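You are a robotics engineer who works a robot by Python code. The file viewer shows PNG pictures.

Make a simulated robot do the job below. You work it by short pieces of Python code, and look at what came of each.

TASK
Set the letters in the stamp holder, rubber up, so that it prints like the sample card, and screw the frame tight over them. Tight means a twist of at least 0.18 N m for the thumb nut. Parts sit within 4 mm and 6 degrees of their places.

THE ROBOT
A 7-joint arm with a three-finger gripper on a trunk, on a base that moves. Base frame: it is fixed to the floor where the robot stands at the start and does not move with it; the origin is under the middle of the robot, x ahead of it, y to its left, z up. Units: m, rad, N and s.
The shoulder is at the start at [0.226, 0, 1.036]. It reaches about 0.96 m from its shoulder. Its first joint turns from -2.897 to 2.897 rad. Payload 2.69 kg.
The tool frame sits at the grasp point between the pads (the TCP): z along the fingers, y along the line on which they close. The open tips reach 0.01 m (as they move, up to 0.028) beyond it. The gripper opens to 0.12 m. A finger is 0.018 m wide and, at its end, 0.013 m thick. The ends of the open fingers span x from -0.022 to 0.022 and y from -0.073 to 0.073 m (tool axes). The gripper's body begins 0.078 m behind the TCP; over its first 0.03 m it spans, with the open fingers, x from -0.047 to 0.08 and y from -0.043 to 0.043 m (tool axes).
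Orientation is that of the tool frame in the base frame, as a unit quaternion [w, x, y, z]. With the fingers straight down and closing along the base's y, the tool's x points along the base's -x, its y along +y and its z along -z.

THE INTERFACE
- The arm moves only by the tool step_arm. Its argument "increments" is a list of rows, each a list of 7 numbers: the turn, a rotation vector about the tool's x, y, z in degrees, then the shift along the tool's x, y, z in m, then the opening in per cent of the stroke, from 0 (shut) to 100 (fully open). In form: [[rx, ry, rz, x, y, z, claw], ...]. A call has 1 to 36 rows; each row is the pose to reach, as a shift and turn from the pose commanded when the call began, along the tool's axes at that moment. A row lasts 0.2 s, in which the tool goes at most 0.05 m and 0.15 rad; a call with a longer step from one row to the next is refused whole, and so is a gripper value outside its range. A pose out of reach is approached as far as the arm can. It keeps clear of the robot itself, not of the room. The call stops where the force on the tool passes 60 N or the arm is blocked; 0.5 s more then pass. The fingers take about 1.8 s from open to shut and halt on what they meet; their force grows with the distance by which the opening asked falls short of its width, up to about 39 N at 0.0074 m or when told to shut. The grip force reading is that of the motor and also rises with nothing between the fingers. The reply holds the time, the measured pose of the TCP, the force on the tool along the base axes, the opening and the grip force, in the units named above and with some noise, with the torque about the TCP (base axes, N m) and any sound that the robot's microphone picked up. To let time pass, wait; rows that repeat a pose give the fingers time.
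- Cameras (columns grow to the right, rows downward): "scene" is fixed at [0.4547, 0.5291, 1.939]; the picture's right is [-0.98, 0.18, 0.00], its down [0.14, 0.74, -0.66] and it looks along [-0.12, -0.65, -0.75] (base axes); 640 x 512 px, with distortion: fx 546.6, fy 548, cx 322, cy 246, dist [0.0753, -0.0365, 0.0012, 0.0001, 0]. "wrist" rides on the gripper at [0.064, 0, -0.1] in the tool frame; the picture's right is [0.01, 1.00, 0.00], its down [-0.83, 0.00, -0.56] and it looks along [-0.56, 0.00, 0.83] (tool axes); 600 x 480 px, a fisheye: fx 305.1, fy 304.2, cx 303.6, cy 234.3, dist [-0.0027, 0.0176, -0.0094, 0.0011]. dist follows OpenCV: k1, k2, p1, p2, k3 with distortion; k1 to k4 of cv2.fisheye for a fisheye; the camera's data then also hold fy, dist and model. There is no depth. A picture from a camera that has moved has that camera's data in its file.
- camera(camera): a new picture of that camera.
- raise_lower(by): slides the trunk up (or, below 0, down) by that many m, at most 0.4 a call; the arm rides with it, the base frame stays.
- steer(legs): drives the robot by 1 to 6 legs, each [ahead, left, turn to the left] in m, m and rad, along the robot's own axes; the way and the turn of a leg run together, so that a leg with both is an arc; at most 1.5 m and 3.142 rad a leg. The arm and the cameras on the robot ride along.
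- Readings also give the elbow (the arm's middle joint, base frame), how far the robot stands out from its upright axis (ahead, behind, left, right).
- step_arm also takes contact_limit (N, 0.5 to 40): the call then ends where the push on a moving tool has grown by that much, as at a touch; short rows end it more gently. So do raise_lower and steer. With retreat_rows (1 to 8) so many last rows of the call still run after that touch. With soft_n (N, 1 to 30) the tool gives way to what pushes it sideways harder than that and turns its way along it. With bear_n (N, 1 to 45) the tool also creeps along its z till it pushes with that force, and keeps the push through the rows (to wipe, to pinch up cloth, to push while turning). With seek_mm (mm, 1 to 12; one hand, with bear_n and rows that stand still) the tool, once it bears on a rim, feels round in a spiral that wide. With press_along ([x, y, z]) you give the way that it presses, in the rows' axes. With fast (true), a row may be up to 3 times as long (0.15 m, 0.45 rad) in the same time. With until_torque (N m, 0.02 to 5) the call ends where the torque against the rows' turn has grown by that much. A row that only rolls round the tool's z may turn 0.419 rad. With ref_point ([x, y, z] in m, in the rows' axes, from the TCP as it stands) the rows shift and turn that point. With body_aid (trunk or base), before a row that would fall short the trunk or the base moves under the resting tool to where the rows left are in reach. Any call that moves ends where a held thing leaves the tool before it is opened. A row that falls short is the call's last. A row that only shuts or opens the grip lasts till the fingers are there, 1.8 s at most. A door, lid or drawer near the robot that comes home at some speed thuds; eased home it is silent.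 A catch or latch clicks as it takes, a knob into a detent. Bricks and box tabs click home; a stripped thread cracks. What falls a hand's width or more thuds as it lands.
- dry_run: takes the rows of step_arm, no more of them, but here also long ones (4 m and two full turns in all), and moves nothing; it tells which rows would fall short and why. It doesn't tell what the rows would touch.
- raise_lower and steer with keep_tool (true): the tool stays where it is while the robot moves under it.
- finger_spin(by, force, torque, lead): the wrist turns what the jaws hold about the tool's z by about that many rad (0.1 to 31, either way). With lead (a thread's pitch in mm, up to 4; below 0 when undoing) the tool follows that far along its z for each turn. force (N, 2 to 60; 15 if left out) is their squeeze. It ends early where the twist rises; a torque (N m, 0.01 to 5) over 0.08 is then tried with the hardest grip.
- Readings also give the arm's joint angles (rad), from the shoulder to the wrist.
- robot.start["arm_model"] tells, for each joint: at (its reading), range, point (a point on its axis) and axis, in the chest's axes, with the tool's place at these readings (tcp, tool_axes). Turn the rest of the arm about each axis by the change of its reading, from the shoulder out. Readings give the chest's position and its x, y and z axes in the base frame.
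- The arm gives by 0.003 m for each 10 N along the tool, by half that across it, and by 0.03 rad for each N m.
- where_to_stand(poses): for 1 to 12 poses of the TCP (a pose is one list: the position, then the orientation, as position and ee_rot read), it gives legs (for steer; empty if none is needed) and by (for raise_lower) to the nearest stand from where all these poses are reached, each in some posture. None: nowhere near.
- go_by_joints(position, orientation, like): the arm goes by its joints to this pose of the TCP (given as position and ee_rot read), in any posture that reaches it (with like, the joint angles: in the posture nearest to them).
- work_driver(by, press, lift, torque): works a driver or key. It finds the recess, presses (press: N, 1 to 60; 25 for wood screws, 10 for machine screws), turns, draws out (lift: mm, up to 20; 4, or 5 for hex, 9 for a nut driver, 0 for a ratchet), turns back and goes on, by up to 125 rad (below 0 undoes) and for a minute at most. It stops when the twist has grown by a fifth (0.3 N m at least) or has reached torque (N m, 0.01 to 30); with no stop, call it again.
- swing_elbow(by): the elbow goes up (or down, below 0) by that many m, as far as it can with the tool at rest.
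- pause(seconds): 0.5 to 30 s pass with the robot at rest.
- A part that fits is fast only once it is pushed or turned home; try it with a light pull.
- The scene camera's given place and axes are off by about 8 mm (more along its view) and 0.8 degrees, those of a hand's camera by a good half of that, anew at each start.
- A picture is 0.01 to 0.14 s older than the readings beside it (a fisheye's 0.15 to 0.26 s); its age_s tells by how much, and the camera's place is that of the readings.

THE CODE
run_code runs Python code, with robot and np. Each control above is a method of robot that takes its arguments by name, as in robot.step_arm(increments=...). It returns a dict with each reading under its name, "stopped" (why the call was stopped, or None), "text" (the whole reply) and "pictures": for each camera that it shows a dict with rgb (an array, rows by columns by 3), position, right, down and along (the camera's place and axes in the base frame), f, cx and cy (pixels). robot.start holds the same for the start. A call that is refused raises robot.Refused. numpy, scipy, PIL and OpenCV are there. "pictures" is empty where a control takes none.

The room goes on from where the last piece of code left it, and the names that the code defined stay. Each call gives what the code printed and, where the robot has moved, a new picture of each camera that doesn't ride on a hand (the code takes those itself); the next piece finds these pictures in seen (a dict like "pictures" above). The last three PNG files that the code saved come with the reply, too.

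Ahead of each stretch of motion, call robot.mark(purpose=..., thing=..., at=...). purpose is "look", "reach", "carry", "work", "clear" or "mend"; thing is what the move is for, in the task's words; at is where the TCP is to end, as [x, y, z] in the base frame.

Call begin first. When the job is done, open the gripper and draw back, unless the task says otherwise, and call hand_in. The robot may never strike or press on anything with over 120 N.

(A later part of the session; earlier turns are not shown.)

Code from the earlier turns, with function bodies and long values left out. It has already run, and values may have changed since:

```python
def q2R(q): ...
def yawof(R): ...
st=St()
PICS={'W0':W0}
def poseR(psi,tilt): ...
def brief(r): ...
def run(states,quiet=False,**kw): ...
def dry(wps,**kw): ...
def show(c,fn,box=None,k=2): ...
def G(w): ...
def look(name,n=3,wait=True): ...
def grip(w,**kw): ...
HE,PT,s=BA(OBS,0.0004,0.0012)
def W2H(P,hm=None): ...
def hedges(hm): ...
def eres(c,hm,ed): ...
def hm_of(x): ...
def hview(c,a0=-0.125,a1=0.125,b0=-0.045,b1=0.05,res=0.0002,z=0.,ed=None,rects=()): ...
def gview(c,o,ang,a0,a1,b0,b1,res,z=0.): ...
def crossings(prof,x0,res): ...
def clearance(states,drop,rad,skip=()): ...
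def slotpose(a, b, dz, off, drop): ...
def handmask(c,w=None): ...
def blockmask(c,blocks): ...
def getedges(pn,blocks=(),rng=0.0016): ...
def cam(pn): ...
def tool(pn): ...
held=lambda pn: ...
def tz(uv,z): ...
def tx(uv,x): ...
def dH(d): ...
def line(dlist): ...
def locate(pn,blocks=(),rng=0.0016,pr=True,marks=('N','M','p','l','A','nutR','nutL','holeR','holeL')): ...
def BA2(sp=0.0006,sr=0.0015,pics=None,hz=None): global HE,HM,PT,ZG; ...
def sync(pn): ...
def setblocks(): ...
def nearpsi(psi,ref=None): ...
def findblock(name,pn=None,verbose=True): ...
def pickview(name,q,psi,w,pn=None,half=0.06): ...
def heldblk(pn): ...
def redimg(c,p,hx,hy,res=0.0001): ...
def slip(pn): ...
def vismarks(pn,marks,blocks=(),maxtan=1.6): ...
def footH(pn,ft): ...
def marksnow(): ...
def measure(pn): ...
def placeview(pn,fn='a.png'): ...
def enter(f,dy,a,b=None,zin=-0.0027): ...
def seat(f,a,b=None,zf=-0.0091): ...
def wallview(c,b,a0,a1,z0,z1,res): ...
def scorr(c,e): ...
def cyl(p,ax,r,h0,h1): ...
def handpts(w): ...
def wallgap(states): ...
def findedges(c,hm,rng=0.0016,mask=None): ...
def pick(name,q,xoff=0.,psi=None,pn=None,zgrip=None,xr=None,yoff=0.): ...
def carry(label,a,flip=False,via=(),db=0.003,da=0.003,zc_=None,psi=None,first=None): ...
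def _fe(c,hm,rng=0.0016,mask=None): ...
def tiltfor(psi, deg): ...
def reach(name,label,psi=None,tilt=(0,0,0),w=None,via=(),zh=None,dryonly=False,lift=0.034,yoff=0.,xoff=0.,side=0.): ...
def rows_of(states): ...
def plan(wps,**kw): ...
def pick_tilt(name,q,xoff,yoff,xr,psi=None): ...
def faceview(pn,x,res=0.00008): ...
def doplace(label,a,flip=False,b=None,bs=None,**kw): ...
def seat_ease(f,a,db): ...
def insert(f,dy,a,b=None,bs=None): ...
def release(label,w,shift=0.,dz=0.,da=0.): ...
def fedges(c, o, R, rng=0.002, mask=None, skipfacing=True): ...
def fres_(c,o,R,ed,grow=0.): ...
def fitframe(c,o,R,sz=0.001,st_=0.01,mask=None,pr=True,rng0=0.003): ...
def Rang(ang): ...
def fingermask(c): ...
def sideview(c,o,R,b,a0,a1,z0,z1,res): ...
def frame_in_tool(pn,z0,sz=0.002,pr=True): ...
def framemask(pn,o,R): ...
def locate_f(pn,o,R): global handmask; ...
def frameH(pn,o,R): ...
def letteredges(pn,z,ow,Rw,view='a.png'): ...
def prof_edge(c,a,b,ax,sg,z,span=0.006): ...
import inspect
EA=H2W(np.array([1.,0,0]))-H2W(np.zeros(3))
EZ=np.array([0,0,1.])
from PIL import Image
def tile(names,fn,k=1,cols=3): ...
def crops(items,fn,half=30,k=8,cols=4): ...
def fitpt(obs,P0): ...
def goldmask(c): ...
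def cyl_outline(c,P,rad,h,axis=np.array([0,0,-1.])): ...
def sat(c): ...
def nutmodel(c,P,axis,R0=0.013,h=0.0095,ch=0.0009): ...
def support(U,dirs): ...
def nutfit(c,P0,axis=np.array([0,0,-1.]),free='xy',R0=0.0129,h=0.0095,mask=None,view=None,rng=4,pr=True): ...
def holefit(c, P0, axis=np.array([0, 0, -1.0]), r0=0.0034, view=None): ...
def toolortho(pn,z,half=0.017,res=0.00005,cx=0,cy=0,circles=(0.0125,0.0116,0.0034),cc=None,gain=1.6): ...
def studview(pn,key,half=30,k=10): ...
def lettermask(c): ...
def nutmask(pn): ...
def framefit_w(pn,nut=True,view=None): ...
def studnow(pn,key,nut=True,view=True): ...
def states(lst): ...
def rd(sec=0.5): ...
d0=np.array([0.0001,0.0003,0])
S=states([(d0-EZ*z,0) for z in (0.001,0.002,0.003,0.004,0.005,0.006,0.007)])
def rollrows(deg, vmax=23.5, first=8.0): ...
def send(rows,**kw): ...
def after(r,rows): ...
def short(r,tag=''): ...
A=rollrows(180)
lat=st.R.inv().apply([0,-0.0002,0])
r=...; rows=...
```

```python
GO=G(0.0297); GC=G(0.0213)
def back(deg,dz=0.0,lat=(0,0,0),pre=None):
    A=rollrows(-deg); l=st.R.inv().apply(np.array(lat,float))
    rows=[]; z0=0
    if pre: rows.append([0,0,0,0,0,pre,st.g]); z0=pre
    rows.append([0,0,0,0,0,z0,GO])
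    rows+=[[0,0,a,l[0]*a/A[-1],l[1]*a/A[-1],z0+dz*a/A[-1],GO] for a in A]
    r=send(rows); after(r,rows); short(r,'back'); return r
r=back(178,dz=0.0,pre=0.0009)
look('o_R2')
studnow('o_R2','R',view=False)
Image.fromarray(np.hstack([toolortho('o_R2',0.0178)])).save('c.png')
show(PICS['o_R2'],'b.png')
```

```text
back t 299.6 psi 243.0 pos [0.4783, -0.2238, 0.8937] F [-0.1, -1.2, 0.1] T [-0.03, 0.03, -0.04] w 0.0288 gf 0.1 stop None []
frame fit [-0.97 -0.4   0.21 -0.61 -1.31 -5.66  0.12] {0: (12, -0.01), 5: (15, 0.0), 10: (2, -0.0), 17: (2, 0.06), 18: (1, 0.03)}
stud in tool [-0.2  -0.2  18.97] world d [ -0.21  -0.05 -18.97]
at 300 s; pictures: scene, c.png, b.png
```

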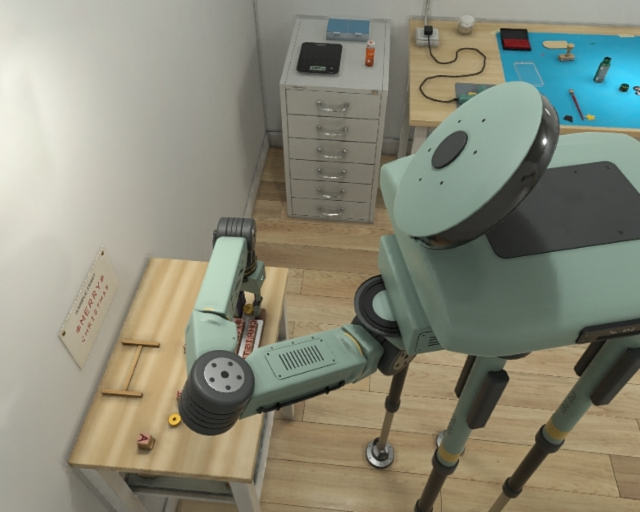

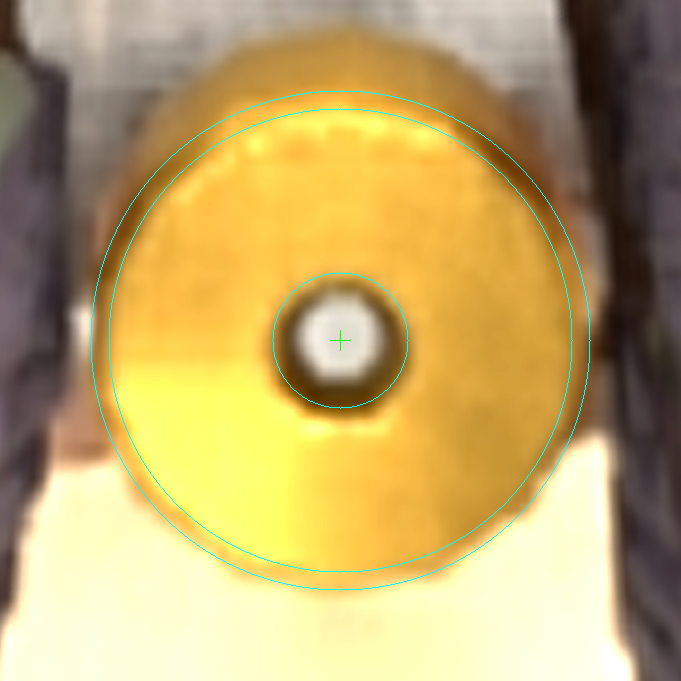

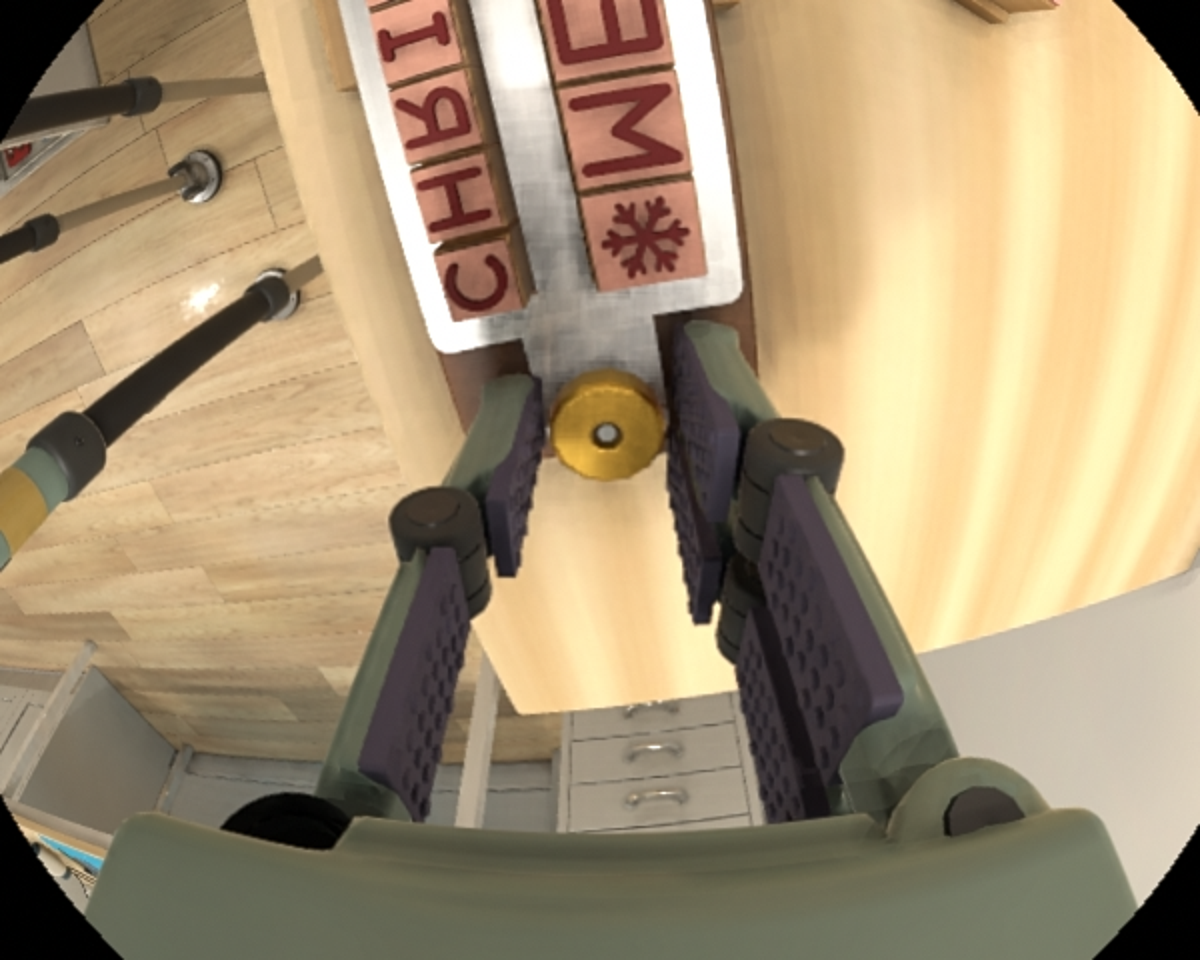

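```python
def fwd(deg,lead=0.001,gc=None,tq=0.12,vmax=23.5,first=8.0):
    gc=GC if gc is None else gc
    A=rollrows(deg,vmax,first); rows=[]
    if abs(st.g-gc)>0.5: rows.append([0,0,0,0,0,0,gc])
    rows+=[[0,0,a,0,0,lead*a/360,gc] for a in A]
    r=send(rows,until_torque=tq); after(r,rows); short(r,'fwd'); return r
ims=[]
for k in range(4):
    r=fwd(178)
    if r['stopped']: break
    r=back(178,dz=-0.0002)
    look('o_R%d'%(k+3),n=1,wait=False); ims.append(toolortho('o_R%d'%(k+3),0.018,res=0.0001))
look('o_Rx')
studnow('o_Rx','R',view=False)
Image.fromarray(np.hstack(ims+[toolortho('o_Rx',0.018,res=0.0001)])).save('c.png')
show(PICS['o_Rx'],'b.png')
```

```text
fwd t 303.1 psi 65.0 pos [0.4789, -0.2246, 0.8947] F [0.2, 0.2, 0.0] T [0.0, 0.03, 0.03] w 0.0243 gf 13.1 stop None []
back t 305.9 psi 243.0 pos [0.4795, -0.2246, 0.8942] F [0.1, -0.1, 0.6] T [0.0, 0.01, 0.0] w 0.0295 gf 0.1 stop None []
fwd t 308.7 psi 65.0 pos [0.4794, -0.2252, 0.8924] F [-0.3, -1.3, -0.6] T [-0.01, 0.03, 0.03] w 0.0242 gf 12.6 stop None []
back t 311.6 psi 243.0 pos [0.4794, -0.2251, 0.8938] F [-0.4, -0.3, 0.3] T [0.01, 0.01, 0.03] w 0.0295 gf 0.1 stop None []
fwd t 314.4 psi 65.0 pos [0.4801, -0.2257, 0.8932] F [-1.9, -1.7, 0.4] T [-0.02, -0.03, 0.08] w 0.0244 gf 13.1 stop None []
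back t 317.2 psi 243.0 pos [0.4784, -0.2248, 0.8908] F [0.2, -0.5, 0.2] T [0.01, -0.02, 0.01] w 0.0295 gf 0.1 stop None []
fwd t 320.5 psi 65.0 pos [0.4787, -0.2248, 0.8904] F [-0.7, 0.5, 0.6] T [-0.02, 0.03, -0.02] w 0.0244 gf 10.6 stop None []
back t 323.3 psi 243.0 pos [0.4797, -0.2253, 0.8925] F [-0.3, -0.2, -0.2] T [-0.01, 0.02, 0.03] w 0.0297 gf 0.1 stop None []
frame fit [ -0.91  -0.29   0.49  -0.23  -1.23 -10.66   0.15] {0: (12, -0.01), 5: (15, -0.01), 10: (2, -0.0), 17: (1, 0.0)}
stud in tool [-0.21 -1.89 17.42] world d [ -1.71   0.71 -17.42]
at 324 s; pictures: scene, c.png, b.png
```

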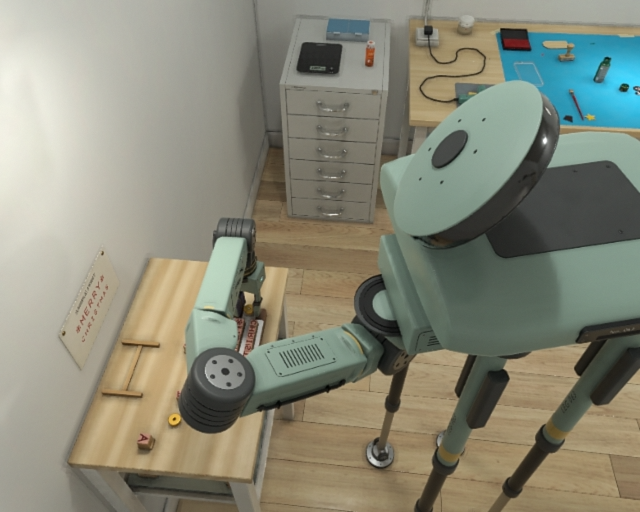

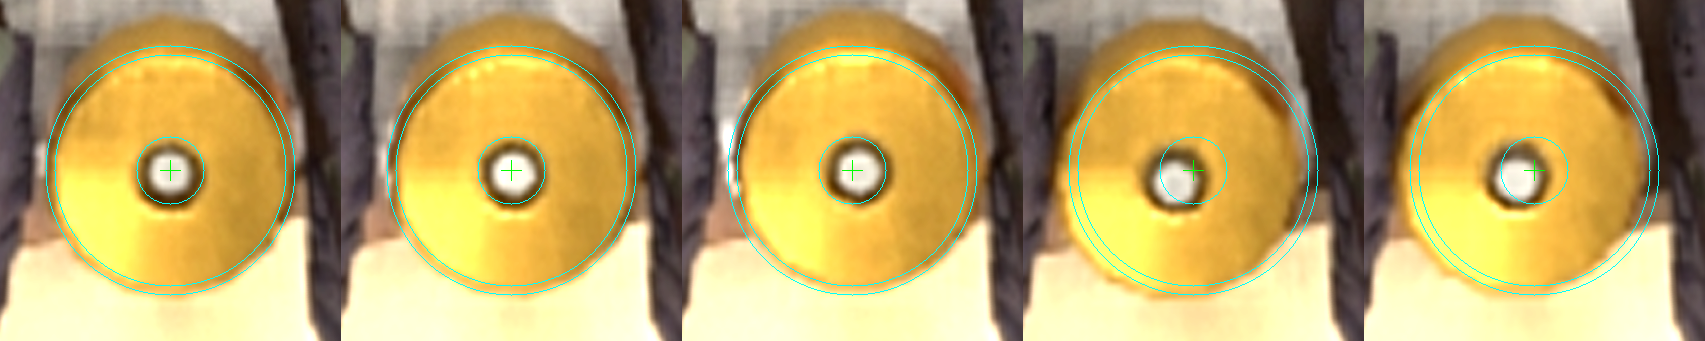

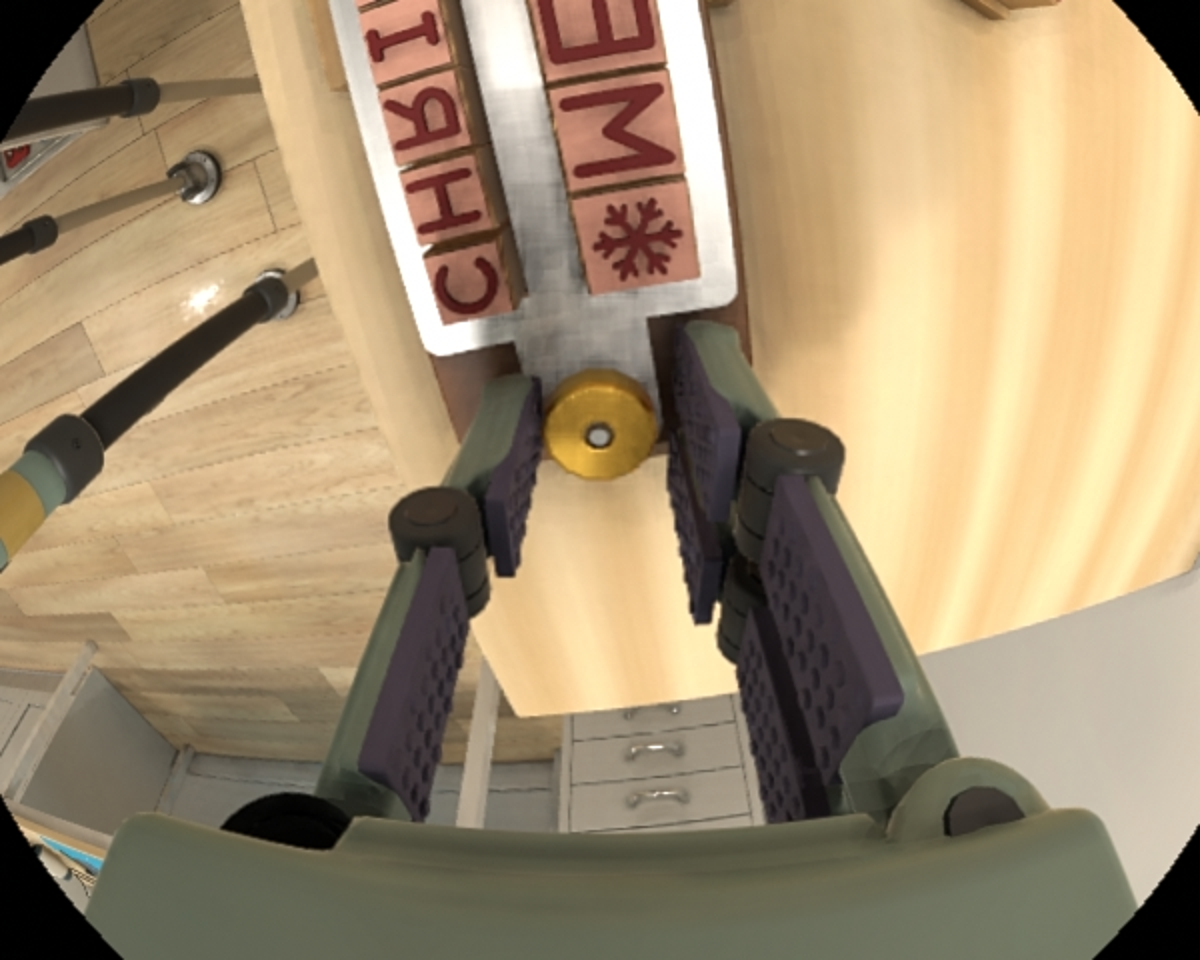

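```python
from scipy import ndimage as ndi
def studxy(pn,z):
    a=toolortho(pn,z,half=0.007,res=0.0001,circles=(),gain=1.0,cc=(1,1)).astype(float)
    B=ndi.gaussian_filter(a[...,2],2); n=a.shape[0]
    yy,xx=np.mgrid[:n,:n]; B[np.hypot(yy-70,xx-70)>62]=0
    m=B>0.5*(B.max()+np.median(B[B>0])); lab,k=ndi.label(m); l=lab[np.unravel_index(B.argmax(),B.shape)]
    cy,cx=ndi.center_of_mass(lab==l)
    return np.array([(70-cy)*0.0001,(cx-70)*0.0001]), np.sqrt((lab==l).sum()/np.pi)*0.1
for pn_,z in [('o_R2',0.019),('o_R3',0.0186),('o_R5',0.018),('o_Rx',0.0174)]:
    print(pn_,studxy(pn_,z))
def fwd(deg,lead=0.0008,gc=None,tq=0.12,vmax=23.5,first=8.0,lat=(0,0)):
    gc=GC if gc is None else gc
    A=rollrows(deg,vmax,first); rows=[]
    if np.hypot(*lat)>0: rows.append([0,0,0,lat[0],lat[1],0,st.g])
    if abs(st.g-gc)>0.5: rows.append([0,0,0,lat[0],lat[1],0,gc])
    rows+=[[0,0,a,lat[0],lat[1],lead*a/360,gc] for a in A]
    r=send(rows,until_torque=tq)
    if r['stopped']:
        st.p=st.p+st.R.apply([lat[0],lat[1],0]); rows[-1][3]=rows[-1][4]=0
    after(r,rows); short(r,'fwd'); return r
ZT=0.0174; last='o_Rx'; ims=[]
for k in range(5):
    xy,rad=studxy(last,ZT); e=xy-np.array([0.0001,0.0003]); print('  off',np.round(e*1000,2),'rad %.2f'%rad)
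    lat=tuple(0.7*e) if (np.hypot(*e)>0.0009 and np.hypot(*e)<0.004 and 1.2<rad<3.2) else (0,0)
    r=fwd(178,lat=lat)
    if r['stopped']: break
    r=back(178,dz=-0.00027); ZT-=0.00013
    last='o_R%d'%(k+7); look(last,n=1,wait=False); ims.append(toolortho(last,ZT,res=0.0001))
look('o_Rx')
studnow('o_Rx','R',view=False)
Image.fromarray(np.hstack(ims+[toolortho('o_Rx',ZT,res=0.0001)])).save('c.png')
show(PICS['o_Rx'],'b.png')
```

```text
o_R2 (array([-5.43554328e-04, -3.88581952e-05]), np.float64(1.8592593589803355))
o_R3 (array([-5.77379830e-04, -6.56927427e-05]), np.float64(1.8377344455633464))
o_R5 (array([-0.00013264,  0.00060995]), np.float64(1.9099296572560576))
o_Rx (array([-0.00057104, -0.00172305]), np.float64(1.9273495717603586))
  off [-0.67 -2.02] rad 1.93
fwd t 327.0 psi 65.0 pos [0.4775, -0.2244, 0.8923] F [-0.1, -0.7, 0.3] T [0.01, 0.07, 0.02] w 0.0244 gf 10.7 stop None []
back t 329.8 psi 243.0 pos [0.4773, -0.225, 0.8918] F [0.0, -0.1, -1.0] T [0.02, 0.02, 0.01] w 0.0298 gf 0.0 stop None []
  off [ 0.08 -0.72] rad 1.98
fwd t 332.6 psi 65.0 pos [0.4774, -0.2255, 0.8916] F [0.9, -1.1, 0.2] T [0.0, -0.02, 0.02] w 0.0245 gf 10.8 stop None []
back t 335.5 psi 243.0 pos [0.4791, -0.2254, 0.8919] F [1.2, 0.1, 0.3] T [0.04, 0.02, 0.0] w 0.0293 gf 0.1 stop None []
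  off [-0.32 -1.86] rad 1.94
fwd t 338.5 psi 65.0 pos [0.4771, -0.224, 0.8902] F [1.1, -2.8, -0.4] T [-0.02, 0.03, 0.0] w 0.0242 gf 10.8 stop None []
back t 342.4 psi 243.0 pos [0.4752, -0.2242, 0.893] F [-0.8, 0.7, 0.0] T [0.04, 0.01, 0.0] w 0.0295 gf 0.0 stop None []
  off [-0.72 -0.72] rad 2.00
fwd t 344.7 psi 191.7 pos [0.4768, -0.2239, 0.8902] F [-0.8, -0.2, 0.1] T [-0.04, 0.0, -0.09] w 0.0241 gf 11.9 stop stopped in row 6: the torque grew by the amount asked; the commanded pose is now the measured one []
frame fit [ 7.900e-01 -1.000e-02  0.000e+00  0.000e+00 -0.000e+00 -1.796e+01
  0.000e+00] {10: (2, 0.0)}
stud in tool [ 0.28  1.8  16.22] world d [  0.73  -1.72 -16.21]
at 345 s; pictures: scene, c.png, b.png
```

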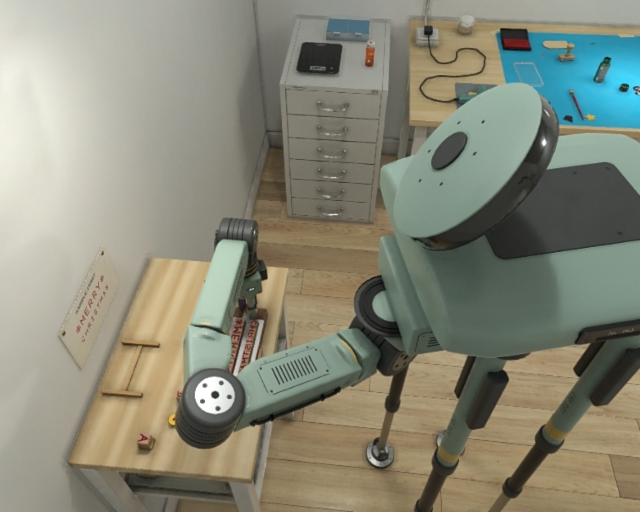

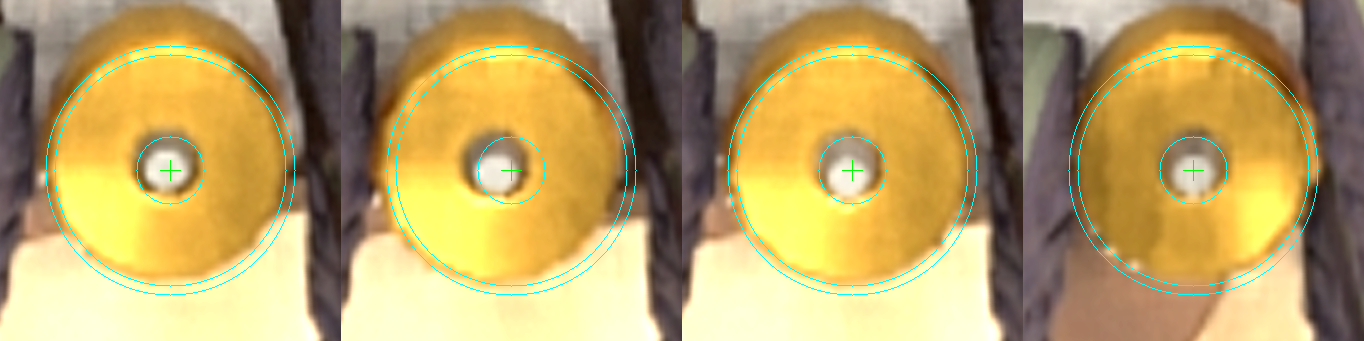

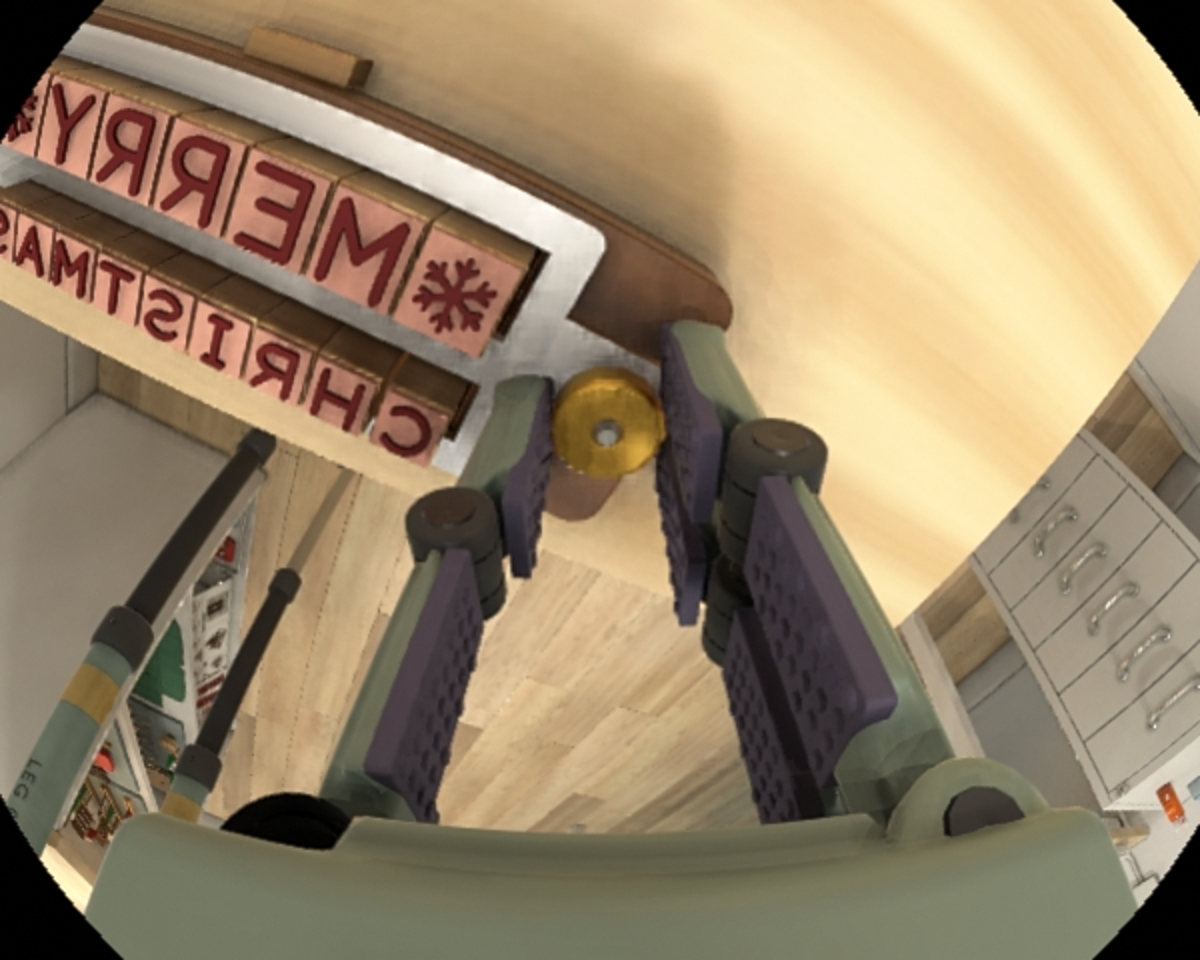

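```python
st.p=np.array(st.last['position'])
r=back(30,dz=-0.0022)
look('o_Rf')
print(studxy('o_Rf',0.019))
Image.fromarray(np.hstack([toolortho('o_Rf',z) for z in (0.019,0.0208)])).save('c.png')
show(PICS['o_Rf'],'b.png')
```

```text
back t 347.1 psi 221.7 pos [0.4765, -0.2249, 0.8934] F [-0.5, 0.0, 0.0] T [-0.01, -0.02, -0.01] w 0.0293 gf 0.0 stop None []
(array([2.61703761e-05, 6.87797391e-04]), np.float64(2.0365602905327385))
at 348 s; pictures: scene, c.png, b.png
```

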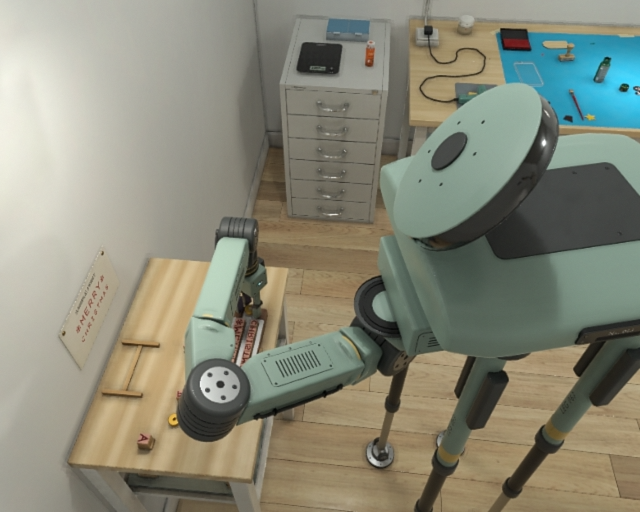

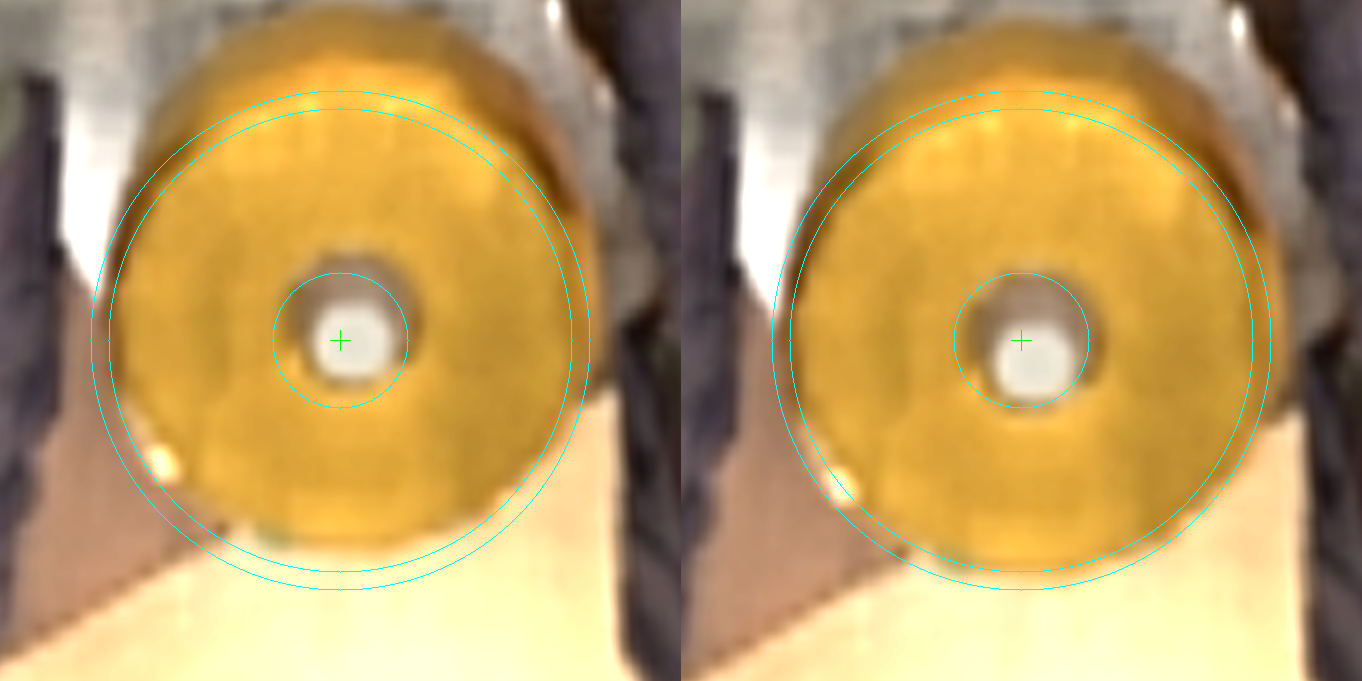

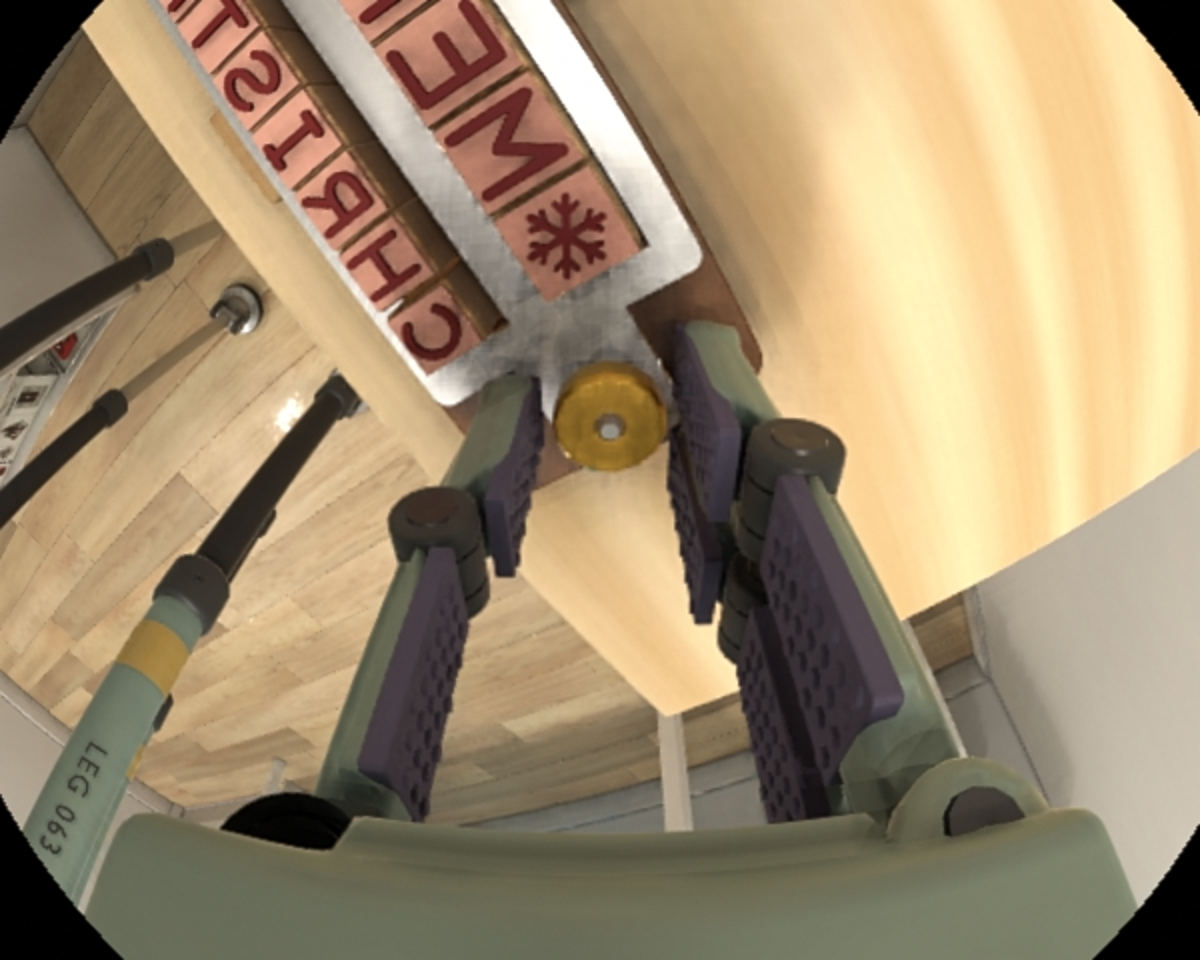

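```python
GF=G(0.017)
def tighten(deg=90,step=3.0,tq=0.24,gc=None):
    gc=GF if gc is None else gc
    rows=[]
    if abs(st.g-gc)>0.5: rows.append([0,0,0,0,0,0,gc])
    rows+=[[0,0,a,0,0,0.0008*a/360,gc] for a in np.arange(step,deg+0.01,step)]
    r=send(rows,until_torque=tq); after(r,rows); short(r,'tight'); return r
r=tighten()
print(r['text'])
Ts=[robot.camera(camera='wrist') for i in range(1)]
print(Ts[0].keys())
```

```text
tight t 352.3 psi 184.9 pos [0.4779, -0.2239, 0.8943] F [0.5, -0.8, -0.7] T [-0.06, -0.03, -0.14] w 0.0243 gf 29.6 stop stopped in row 15: the torque grew by the amount asked; the commanded pose is now the measured one []
t: 352.3
position: [0.4779, -0.2239, 0.8943]
ee_rot: [0.002, 0.999, 0.043, 0.005]
force: [0.5, -0.8, -0.7]
wrist_torque: [-0.06, -0.03, -0.14]
gripper_width: 0.0243
gripper_force: 29.6
joint angles: [-0.482, 1.819, 1.372, 2.337, 1.271, 1.539, -1.963]
elbow: [0.5471, 0.1322, 1.1317]
joints allow a turn about the tool's z of: [5.061, -1.047]
trunk travel left (down, up): [-0.612, 0.001]
robot x, y, heading: [0.0064, 0.0007, -0.004]
stands out: [0.62, 0.306, 0.306, 0.306]
chest position: [0.1264, 0.0001, 1.036]
chest axes: [[1.0, 0.0, -0.0001], [0.0, 1.0, 0.0], [0.0001, 0.0, 1.0]]
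stopped in row 15: the torque grew by the amount asked; the commanded pose is now the measured one
dict_keys(['stopped', 'text', 'taken', 'pictures'])
at 352 s; pictures: scene
```

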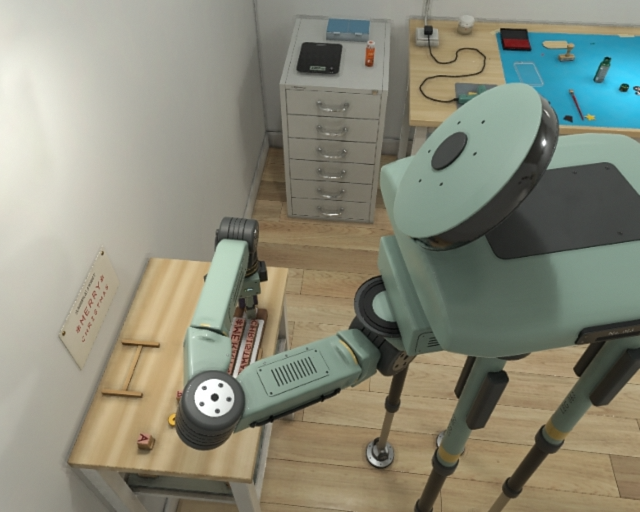

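```python
st.p=np.array(st.last['position'])
rows=[[0,0,a,0,0,0,st.g] for a in (1.5,3,4.5,6)]
r=send(rows); after(r,rows); short(r)
print('yaw',yawof(q2R(r['ee_rot'])))
r=rd()
```

```text
t 353.3 psi 178.9 pos [0.4782, -0.2241, 0.8943] F [0.4, -0.7, 0.3] T [-0.03, 0.04, 0.28] w 0.0243 gf 30.2 stop None []
yaw 179.65555087903613
pause pos [0.4782, -0.2241, 0.8943] meanF [1.17, -0.31, 0.47] T [-0.08, -0.05, 0.15] w 0.0243 gf 30.6
at 354 s; pictures: scene
```

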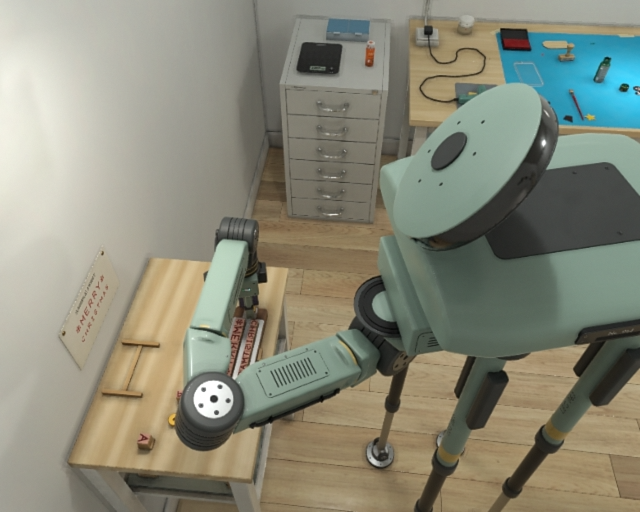

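```python
rows=[[0,0,a,0,0,0,st.g] for a in (1.5,3,4.5,6)]
r=send(rows); after(r,rows); short(r)
print('yaw',yawof(q2R(r['ee_rot'])))
look('t_Rf',wait=False)
show(PICS['t_Rf'],'b.png')
```

```text
t 355.0 psi 172.9 pos [0.4782, -0.2243, 0.8943] F [0.4, -0.4, 0.6] T [0.02, -0.01, 0.29] w 0.0242 gf 30.6 stop None []
yaw 173.4612918921876
at 355 s; pictures: scene, b.png
```

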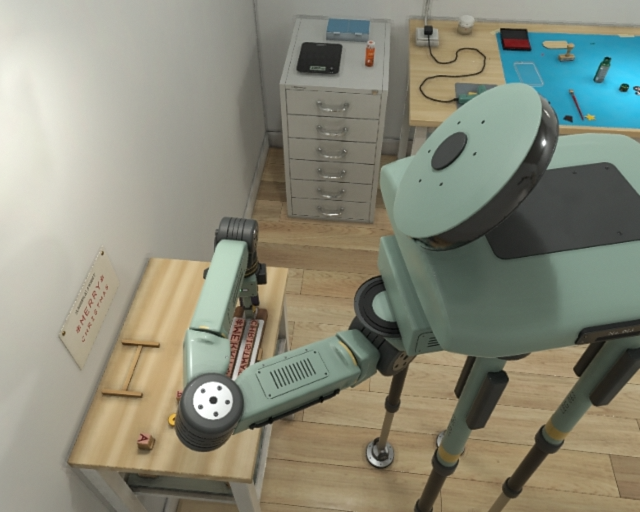

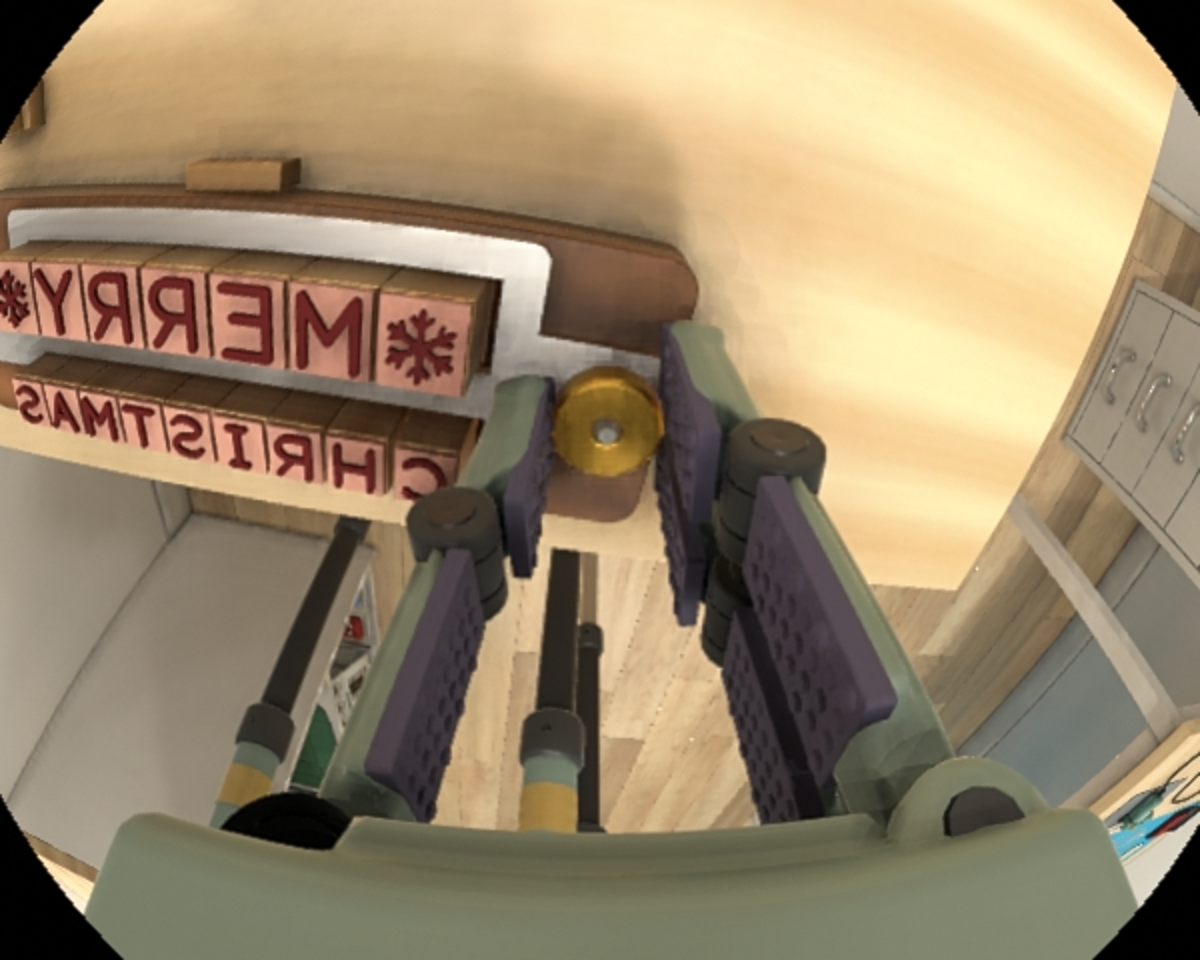

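```python
st.p=np.array(st.last['position'])
pl=PT['nutL']
hover=np.array([pl[0],pl[1],0.889])
g0=st.g; st.g=GO
wps=[dict(p=st.p+EZ*0.030,g=GO),dict(p=np.r_[st.p[:2]*0.5+hover[:2]*0.5,0.935],psi=122,g=G(0.036)),dict(p=np.r_[st.p[:2]*0.04+hover[:2]*0.96,0.918],psi=80,g=G(0.038)),dict(p=hover,psi=73.8,g=G(0.038))]
S=plan(wps)
for s in S: print(np.round(W2H(s[:3])*1000,1),np.round(s[3:],1))
print(clearance(S,0.031,0.036),wallgap(S))
dry(wps); st.g=g0
```

```text
[101.7   1.3  43.8] [172.8   0.    0.    0.   24.8]
[97.2  3.2 52.9] [171.1   0.    0.    0.   24.8]
[86.8  7.4 62.4] [167.1   0.    0.    0.   25.4]
[70.7 13.9 70.4] [160.8   0.    0.    0.   26. ]
[50.9 21.9 72.1] [153.2   0.    0.    0.   26.8]
[31.  29.9 73.7] [145.5   0.    0.    0.   27.6]
[11.1 38.  75.3] [137.8   0.    0.    0.   28.4]
[-8.9 46.1 76.7] [130.1   0.    0.    0.   29.1]
[-29.6  54.4  76.7] [122.4   0.    0.    0.   29.8]
[-50.9  63.1  75.3] [114.7   0.    0.    0.   30.2]
[-72.9  71.9  72.6] [107.    0.    0.    0.   30.6]
[-95.1  80.9  69.5] [99.4  0.   0.   0.  30.9]
[-117.2   89.9   66.2] [91.7  0.   0.   0.  31.2]
[-137.2   98.    57.2] [84.1  0.   0.   0.  31.4]
[-151.5  103.7   47.2] [78.5  0.   0.   0.  31.6]
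[-159.3  106.9   38.1] [75.   0.   0.   0.  31.7]
[-161.5  107.7   32.7] [73.8  0.   0.   0.  31.7]
(-0.0047, 'p') (0.1409, [0.004, -0.048, -0.22])
17 rows every row is in reach
at 355 s; pictures: scene
```

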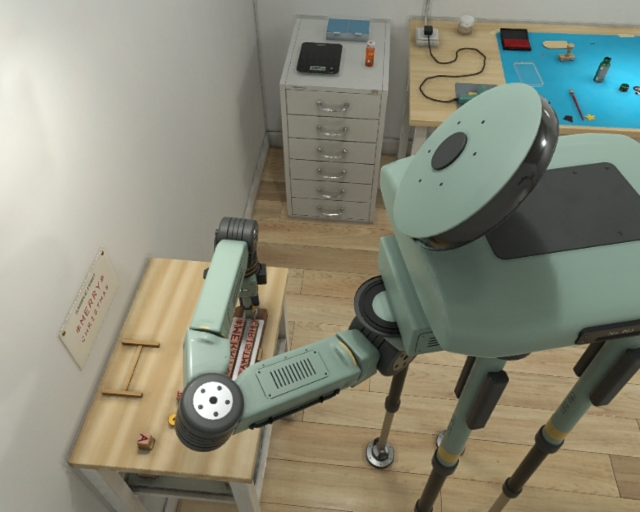

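```python
g0=st.g; st.g=GO
hover=np.array([pl[0],pl[1],0.892])
wps=[dict(p=st.p+EZ*0.024,g=GO),dict(p=st.p+EZ*0.052-EA*0.004,psi=170,g=GO),dict(p=np.r_[st.p[:2]*0.5+hover[:2]*0.5,0.948],psi=122,g=G(0.036)),dict(p=np.r_[hover[:2],0.940],psi=79,g=G(0.038)),dict(p=hover,psi=73.8,g=G(0.038))]
S=plan(wps)
for s in S: print(np.round(W2H(s[:3])*1000,1),np.round(s[3:],1))
print(clearance(S,0.031,0.030),wallgap(S))
dry(wps); st.g=g0
```

```text
[101.8   1.3  44. ] [172.8   0.    0.    0.   24.8]
[99.3  1.8 58.5] [171.5   0.    0.    0.   24.8]
[91.2  4.7 73.4] [168.    0.    0.    0.   25.1]
[77.4 10.  86.8] [162.4   0.    0.    0.   25.6]
[58.5 17.7 90.5] [155.2   0.    0.    0.   26.4]
[38.4 26.1 90.7] [147.6   0.    0.    0.   27.2]
[18.3 34.5 91. ] [140.   0.   0.   0.  28.]
[-1.9 42.9 91.3] [132.5   0.    0.    0.   28.8]
[-22.8  51.5  91.1] [124.9   0.    0.    0.   29.5]
[-44.5  60.4  90.5] [117.3   0.    0.    0.   30.1]
[-67.2  69.6  89.4] [109.8   0.    0.    0.   30.5]
[-90.3  79.   88. ] [102.2   0.    0.    0.   30.8]
[-113.5   88.4   86.6] [94.7  0.   0.   0.  31.1]
[-135.2   97.1   82.7] [87.3  0.   0.   0.  31.3]
[-150.5  103.3   69.7] [81.   0.   0.   0.  31.5]
[-159.3  106.9   55.4] [76.6  0.   0.   0.  31.6]
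[-161.5  107.7   41.7] [74.5  0.   0.   0.  31.7]
[-161.5  107.7   35.7] [73.8  0.   0.   0.  31.7]
(0.003, 'p') (0.1409, [0.004, -0.048, -0.22])
18 rows every row is in reach
at 355 s; pictures: scene
```

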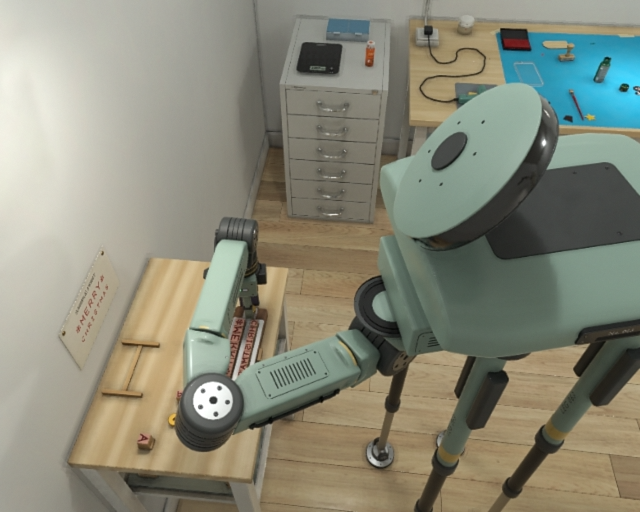

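```python
S=[np.array(s) for s in S]
S[0][:2]=st.p[:2]; S[1][:2]=st.p[:2]; S[2][:2]=S[2][:2]*0.7+st.p[:2]*0.3
robot.mark(purpose='clear',thing='right thumb nut',at=list(st.p+EZ*0.03))
r=grip(0.029)
robot.mark(purpose='reach',thing='left thumb nut',at=[pl[0],pl[1],0.8702])
r=run(S)
look('h_nutL')
show(PICS['h_nutL'],'b.png')
VIEWS=[]
P,par=nutfit(cam('h_nutL'),PT['nutL']+EZ*0.0003,free='xy',R0=0.0125,h=0.0088,view=True)
tp,tR=tool('h_nutL'); print('nut in tool',tR.inv().apply(P-tp)*1000, 'world d',(P-tp)*1000)
Image.fromarray(np.hstack([toolortho('h_nutL',tp[2]-0.8507)])).save('c.png')
```

```text
t 355.6 pos [0.4782, -0.2243, 0.8944] err mm [0.  0.  0.1] yaw 172.9 z [ 0.01  -0.005] F [0.1, -0.1, 0.1] T [0.0, -0.01, -0.01] w 0.0294 gf 0.1 stop None
   q [-0.478, 1.794, 1.365, 2.334, 1.278, 1.56, -1.756] elbow [0.5527, 0.1324, 1.1228] trunk [-0.612, 0.001]
   extra {'mean force': [0.09, 0.19, 0.1], "joints allow a turn about the tool's z of": [4.712, -1.396]}
t 359.7 pos [0.6511, -0.0007, 0.8943] err mm [-2.9  0.4  2.3] yaw 73.9 z [ 0.014 -0.005] F [0.1, -0.4, 0.1] T [0.02, 0.01, 0.0] w 0.0373 gf 0.0 stop None
   q [-1.035, 1.663, 1.37, 2.054, 1.405, 1.693, 0.813] elbow [0.4383, 0.2909, 1.0767] trunk [-0.612, 0.001]
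   extra {"joints allow a turn about the tool's z of": [2.094, -3.84]}
nutfit n 60 rms 0.40 {'R0': 12.5, 'h': 8.8}
nut in tool [-0.61590091 -1.42539226 43.35213439] world d [ 2.02693362e+00  4.31271375e-02 -4.33325318e+01]
at 360 s; pictures: scene, b.png, c.png
```

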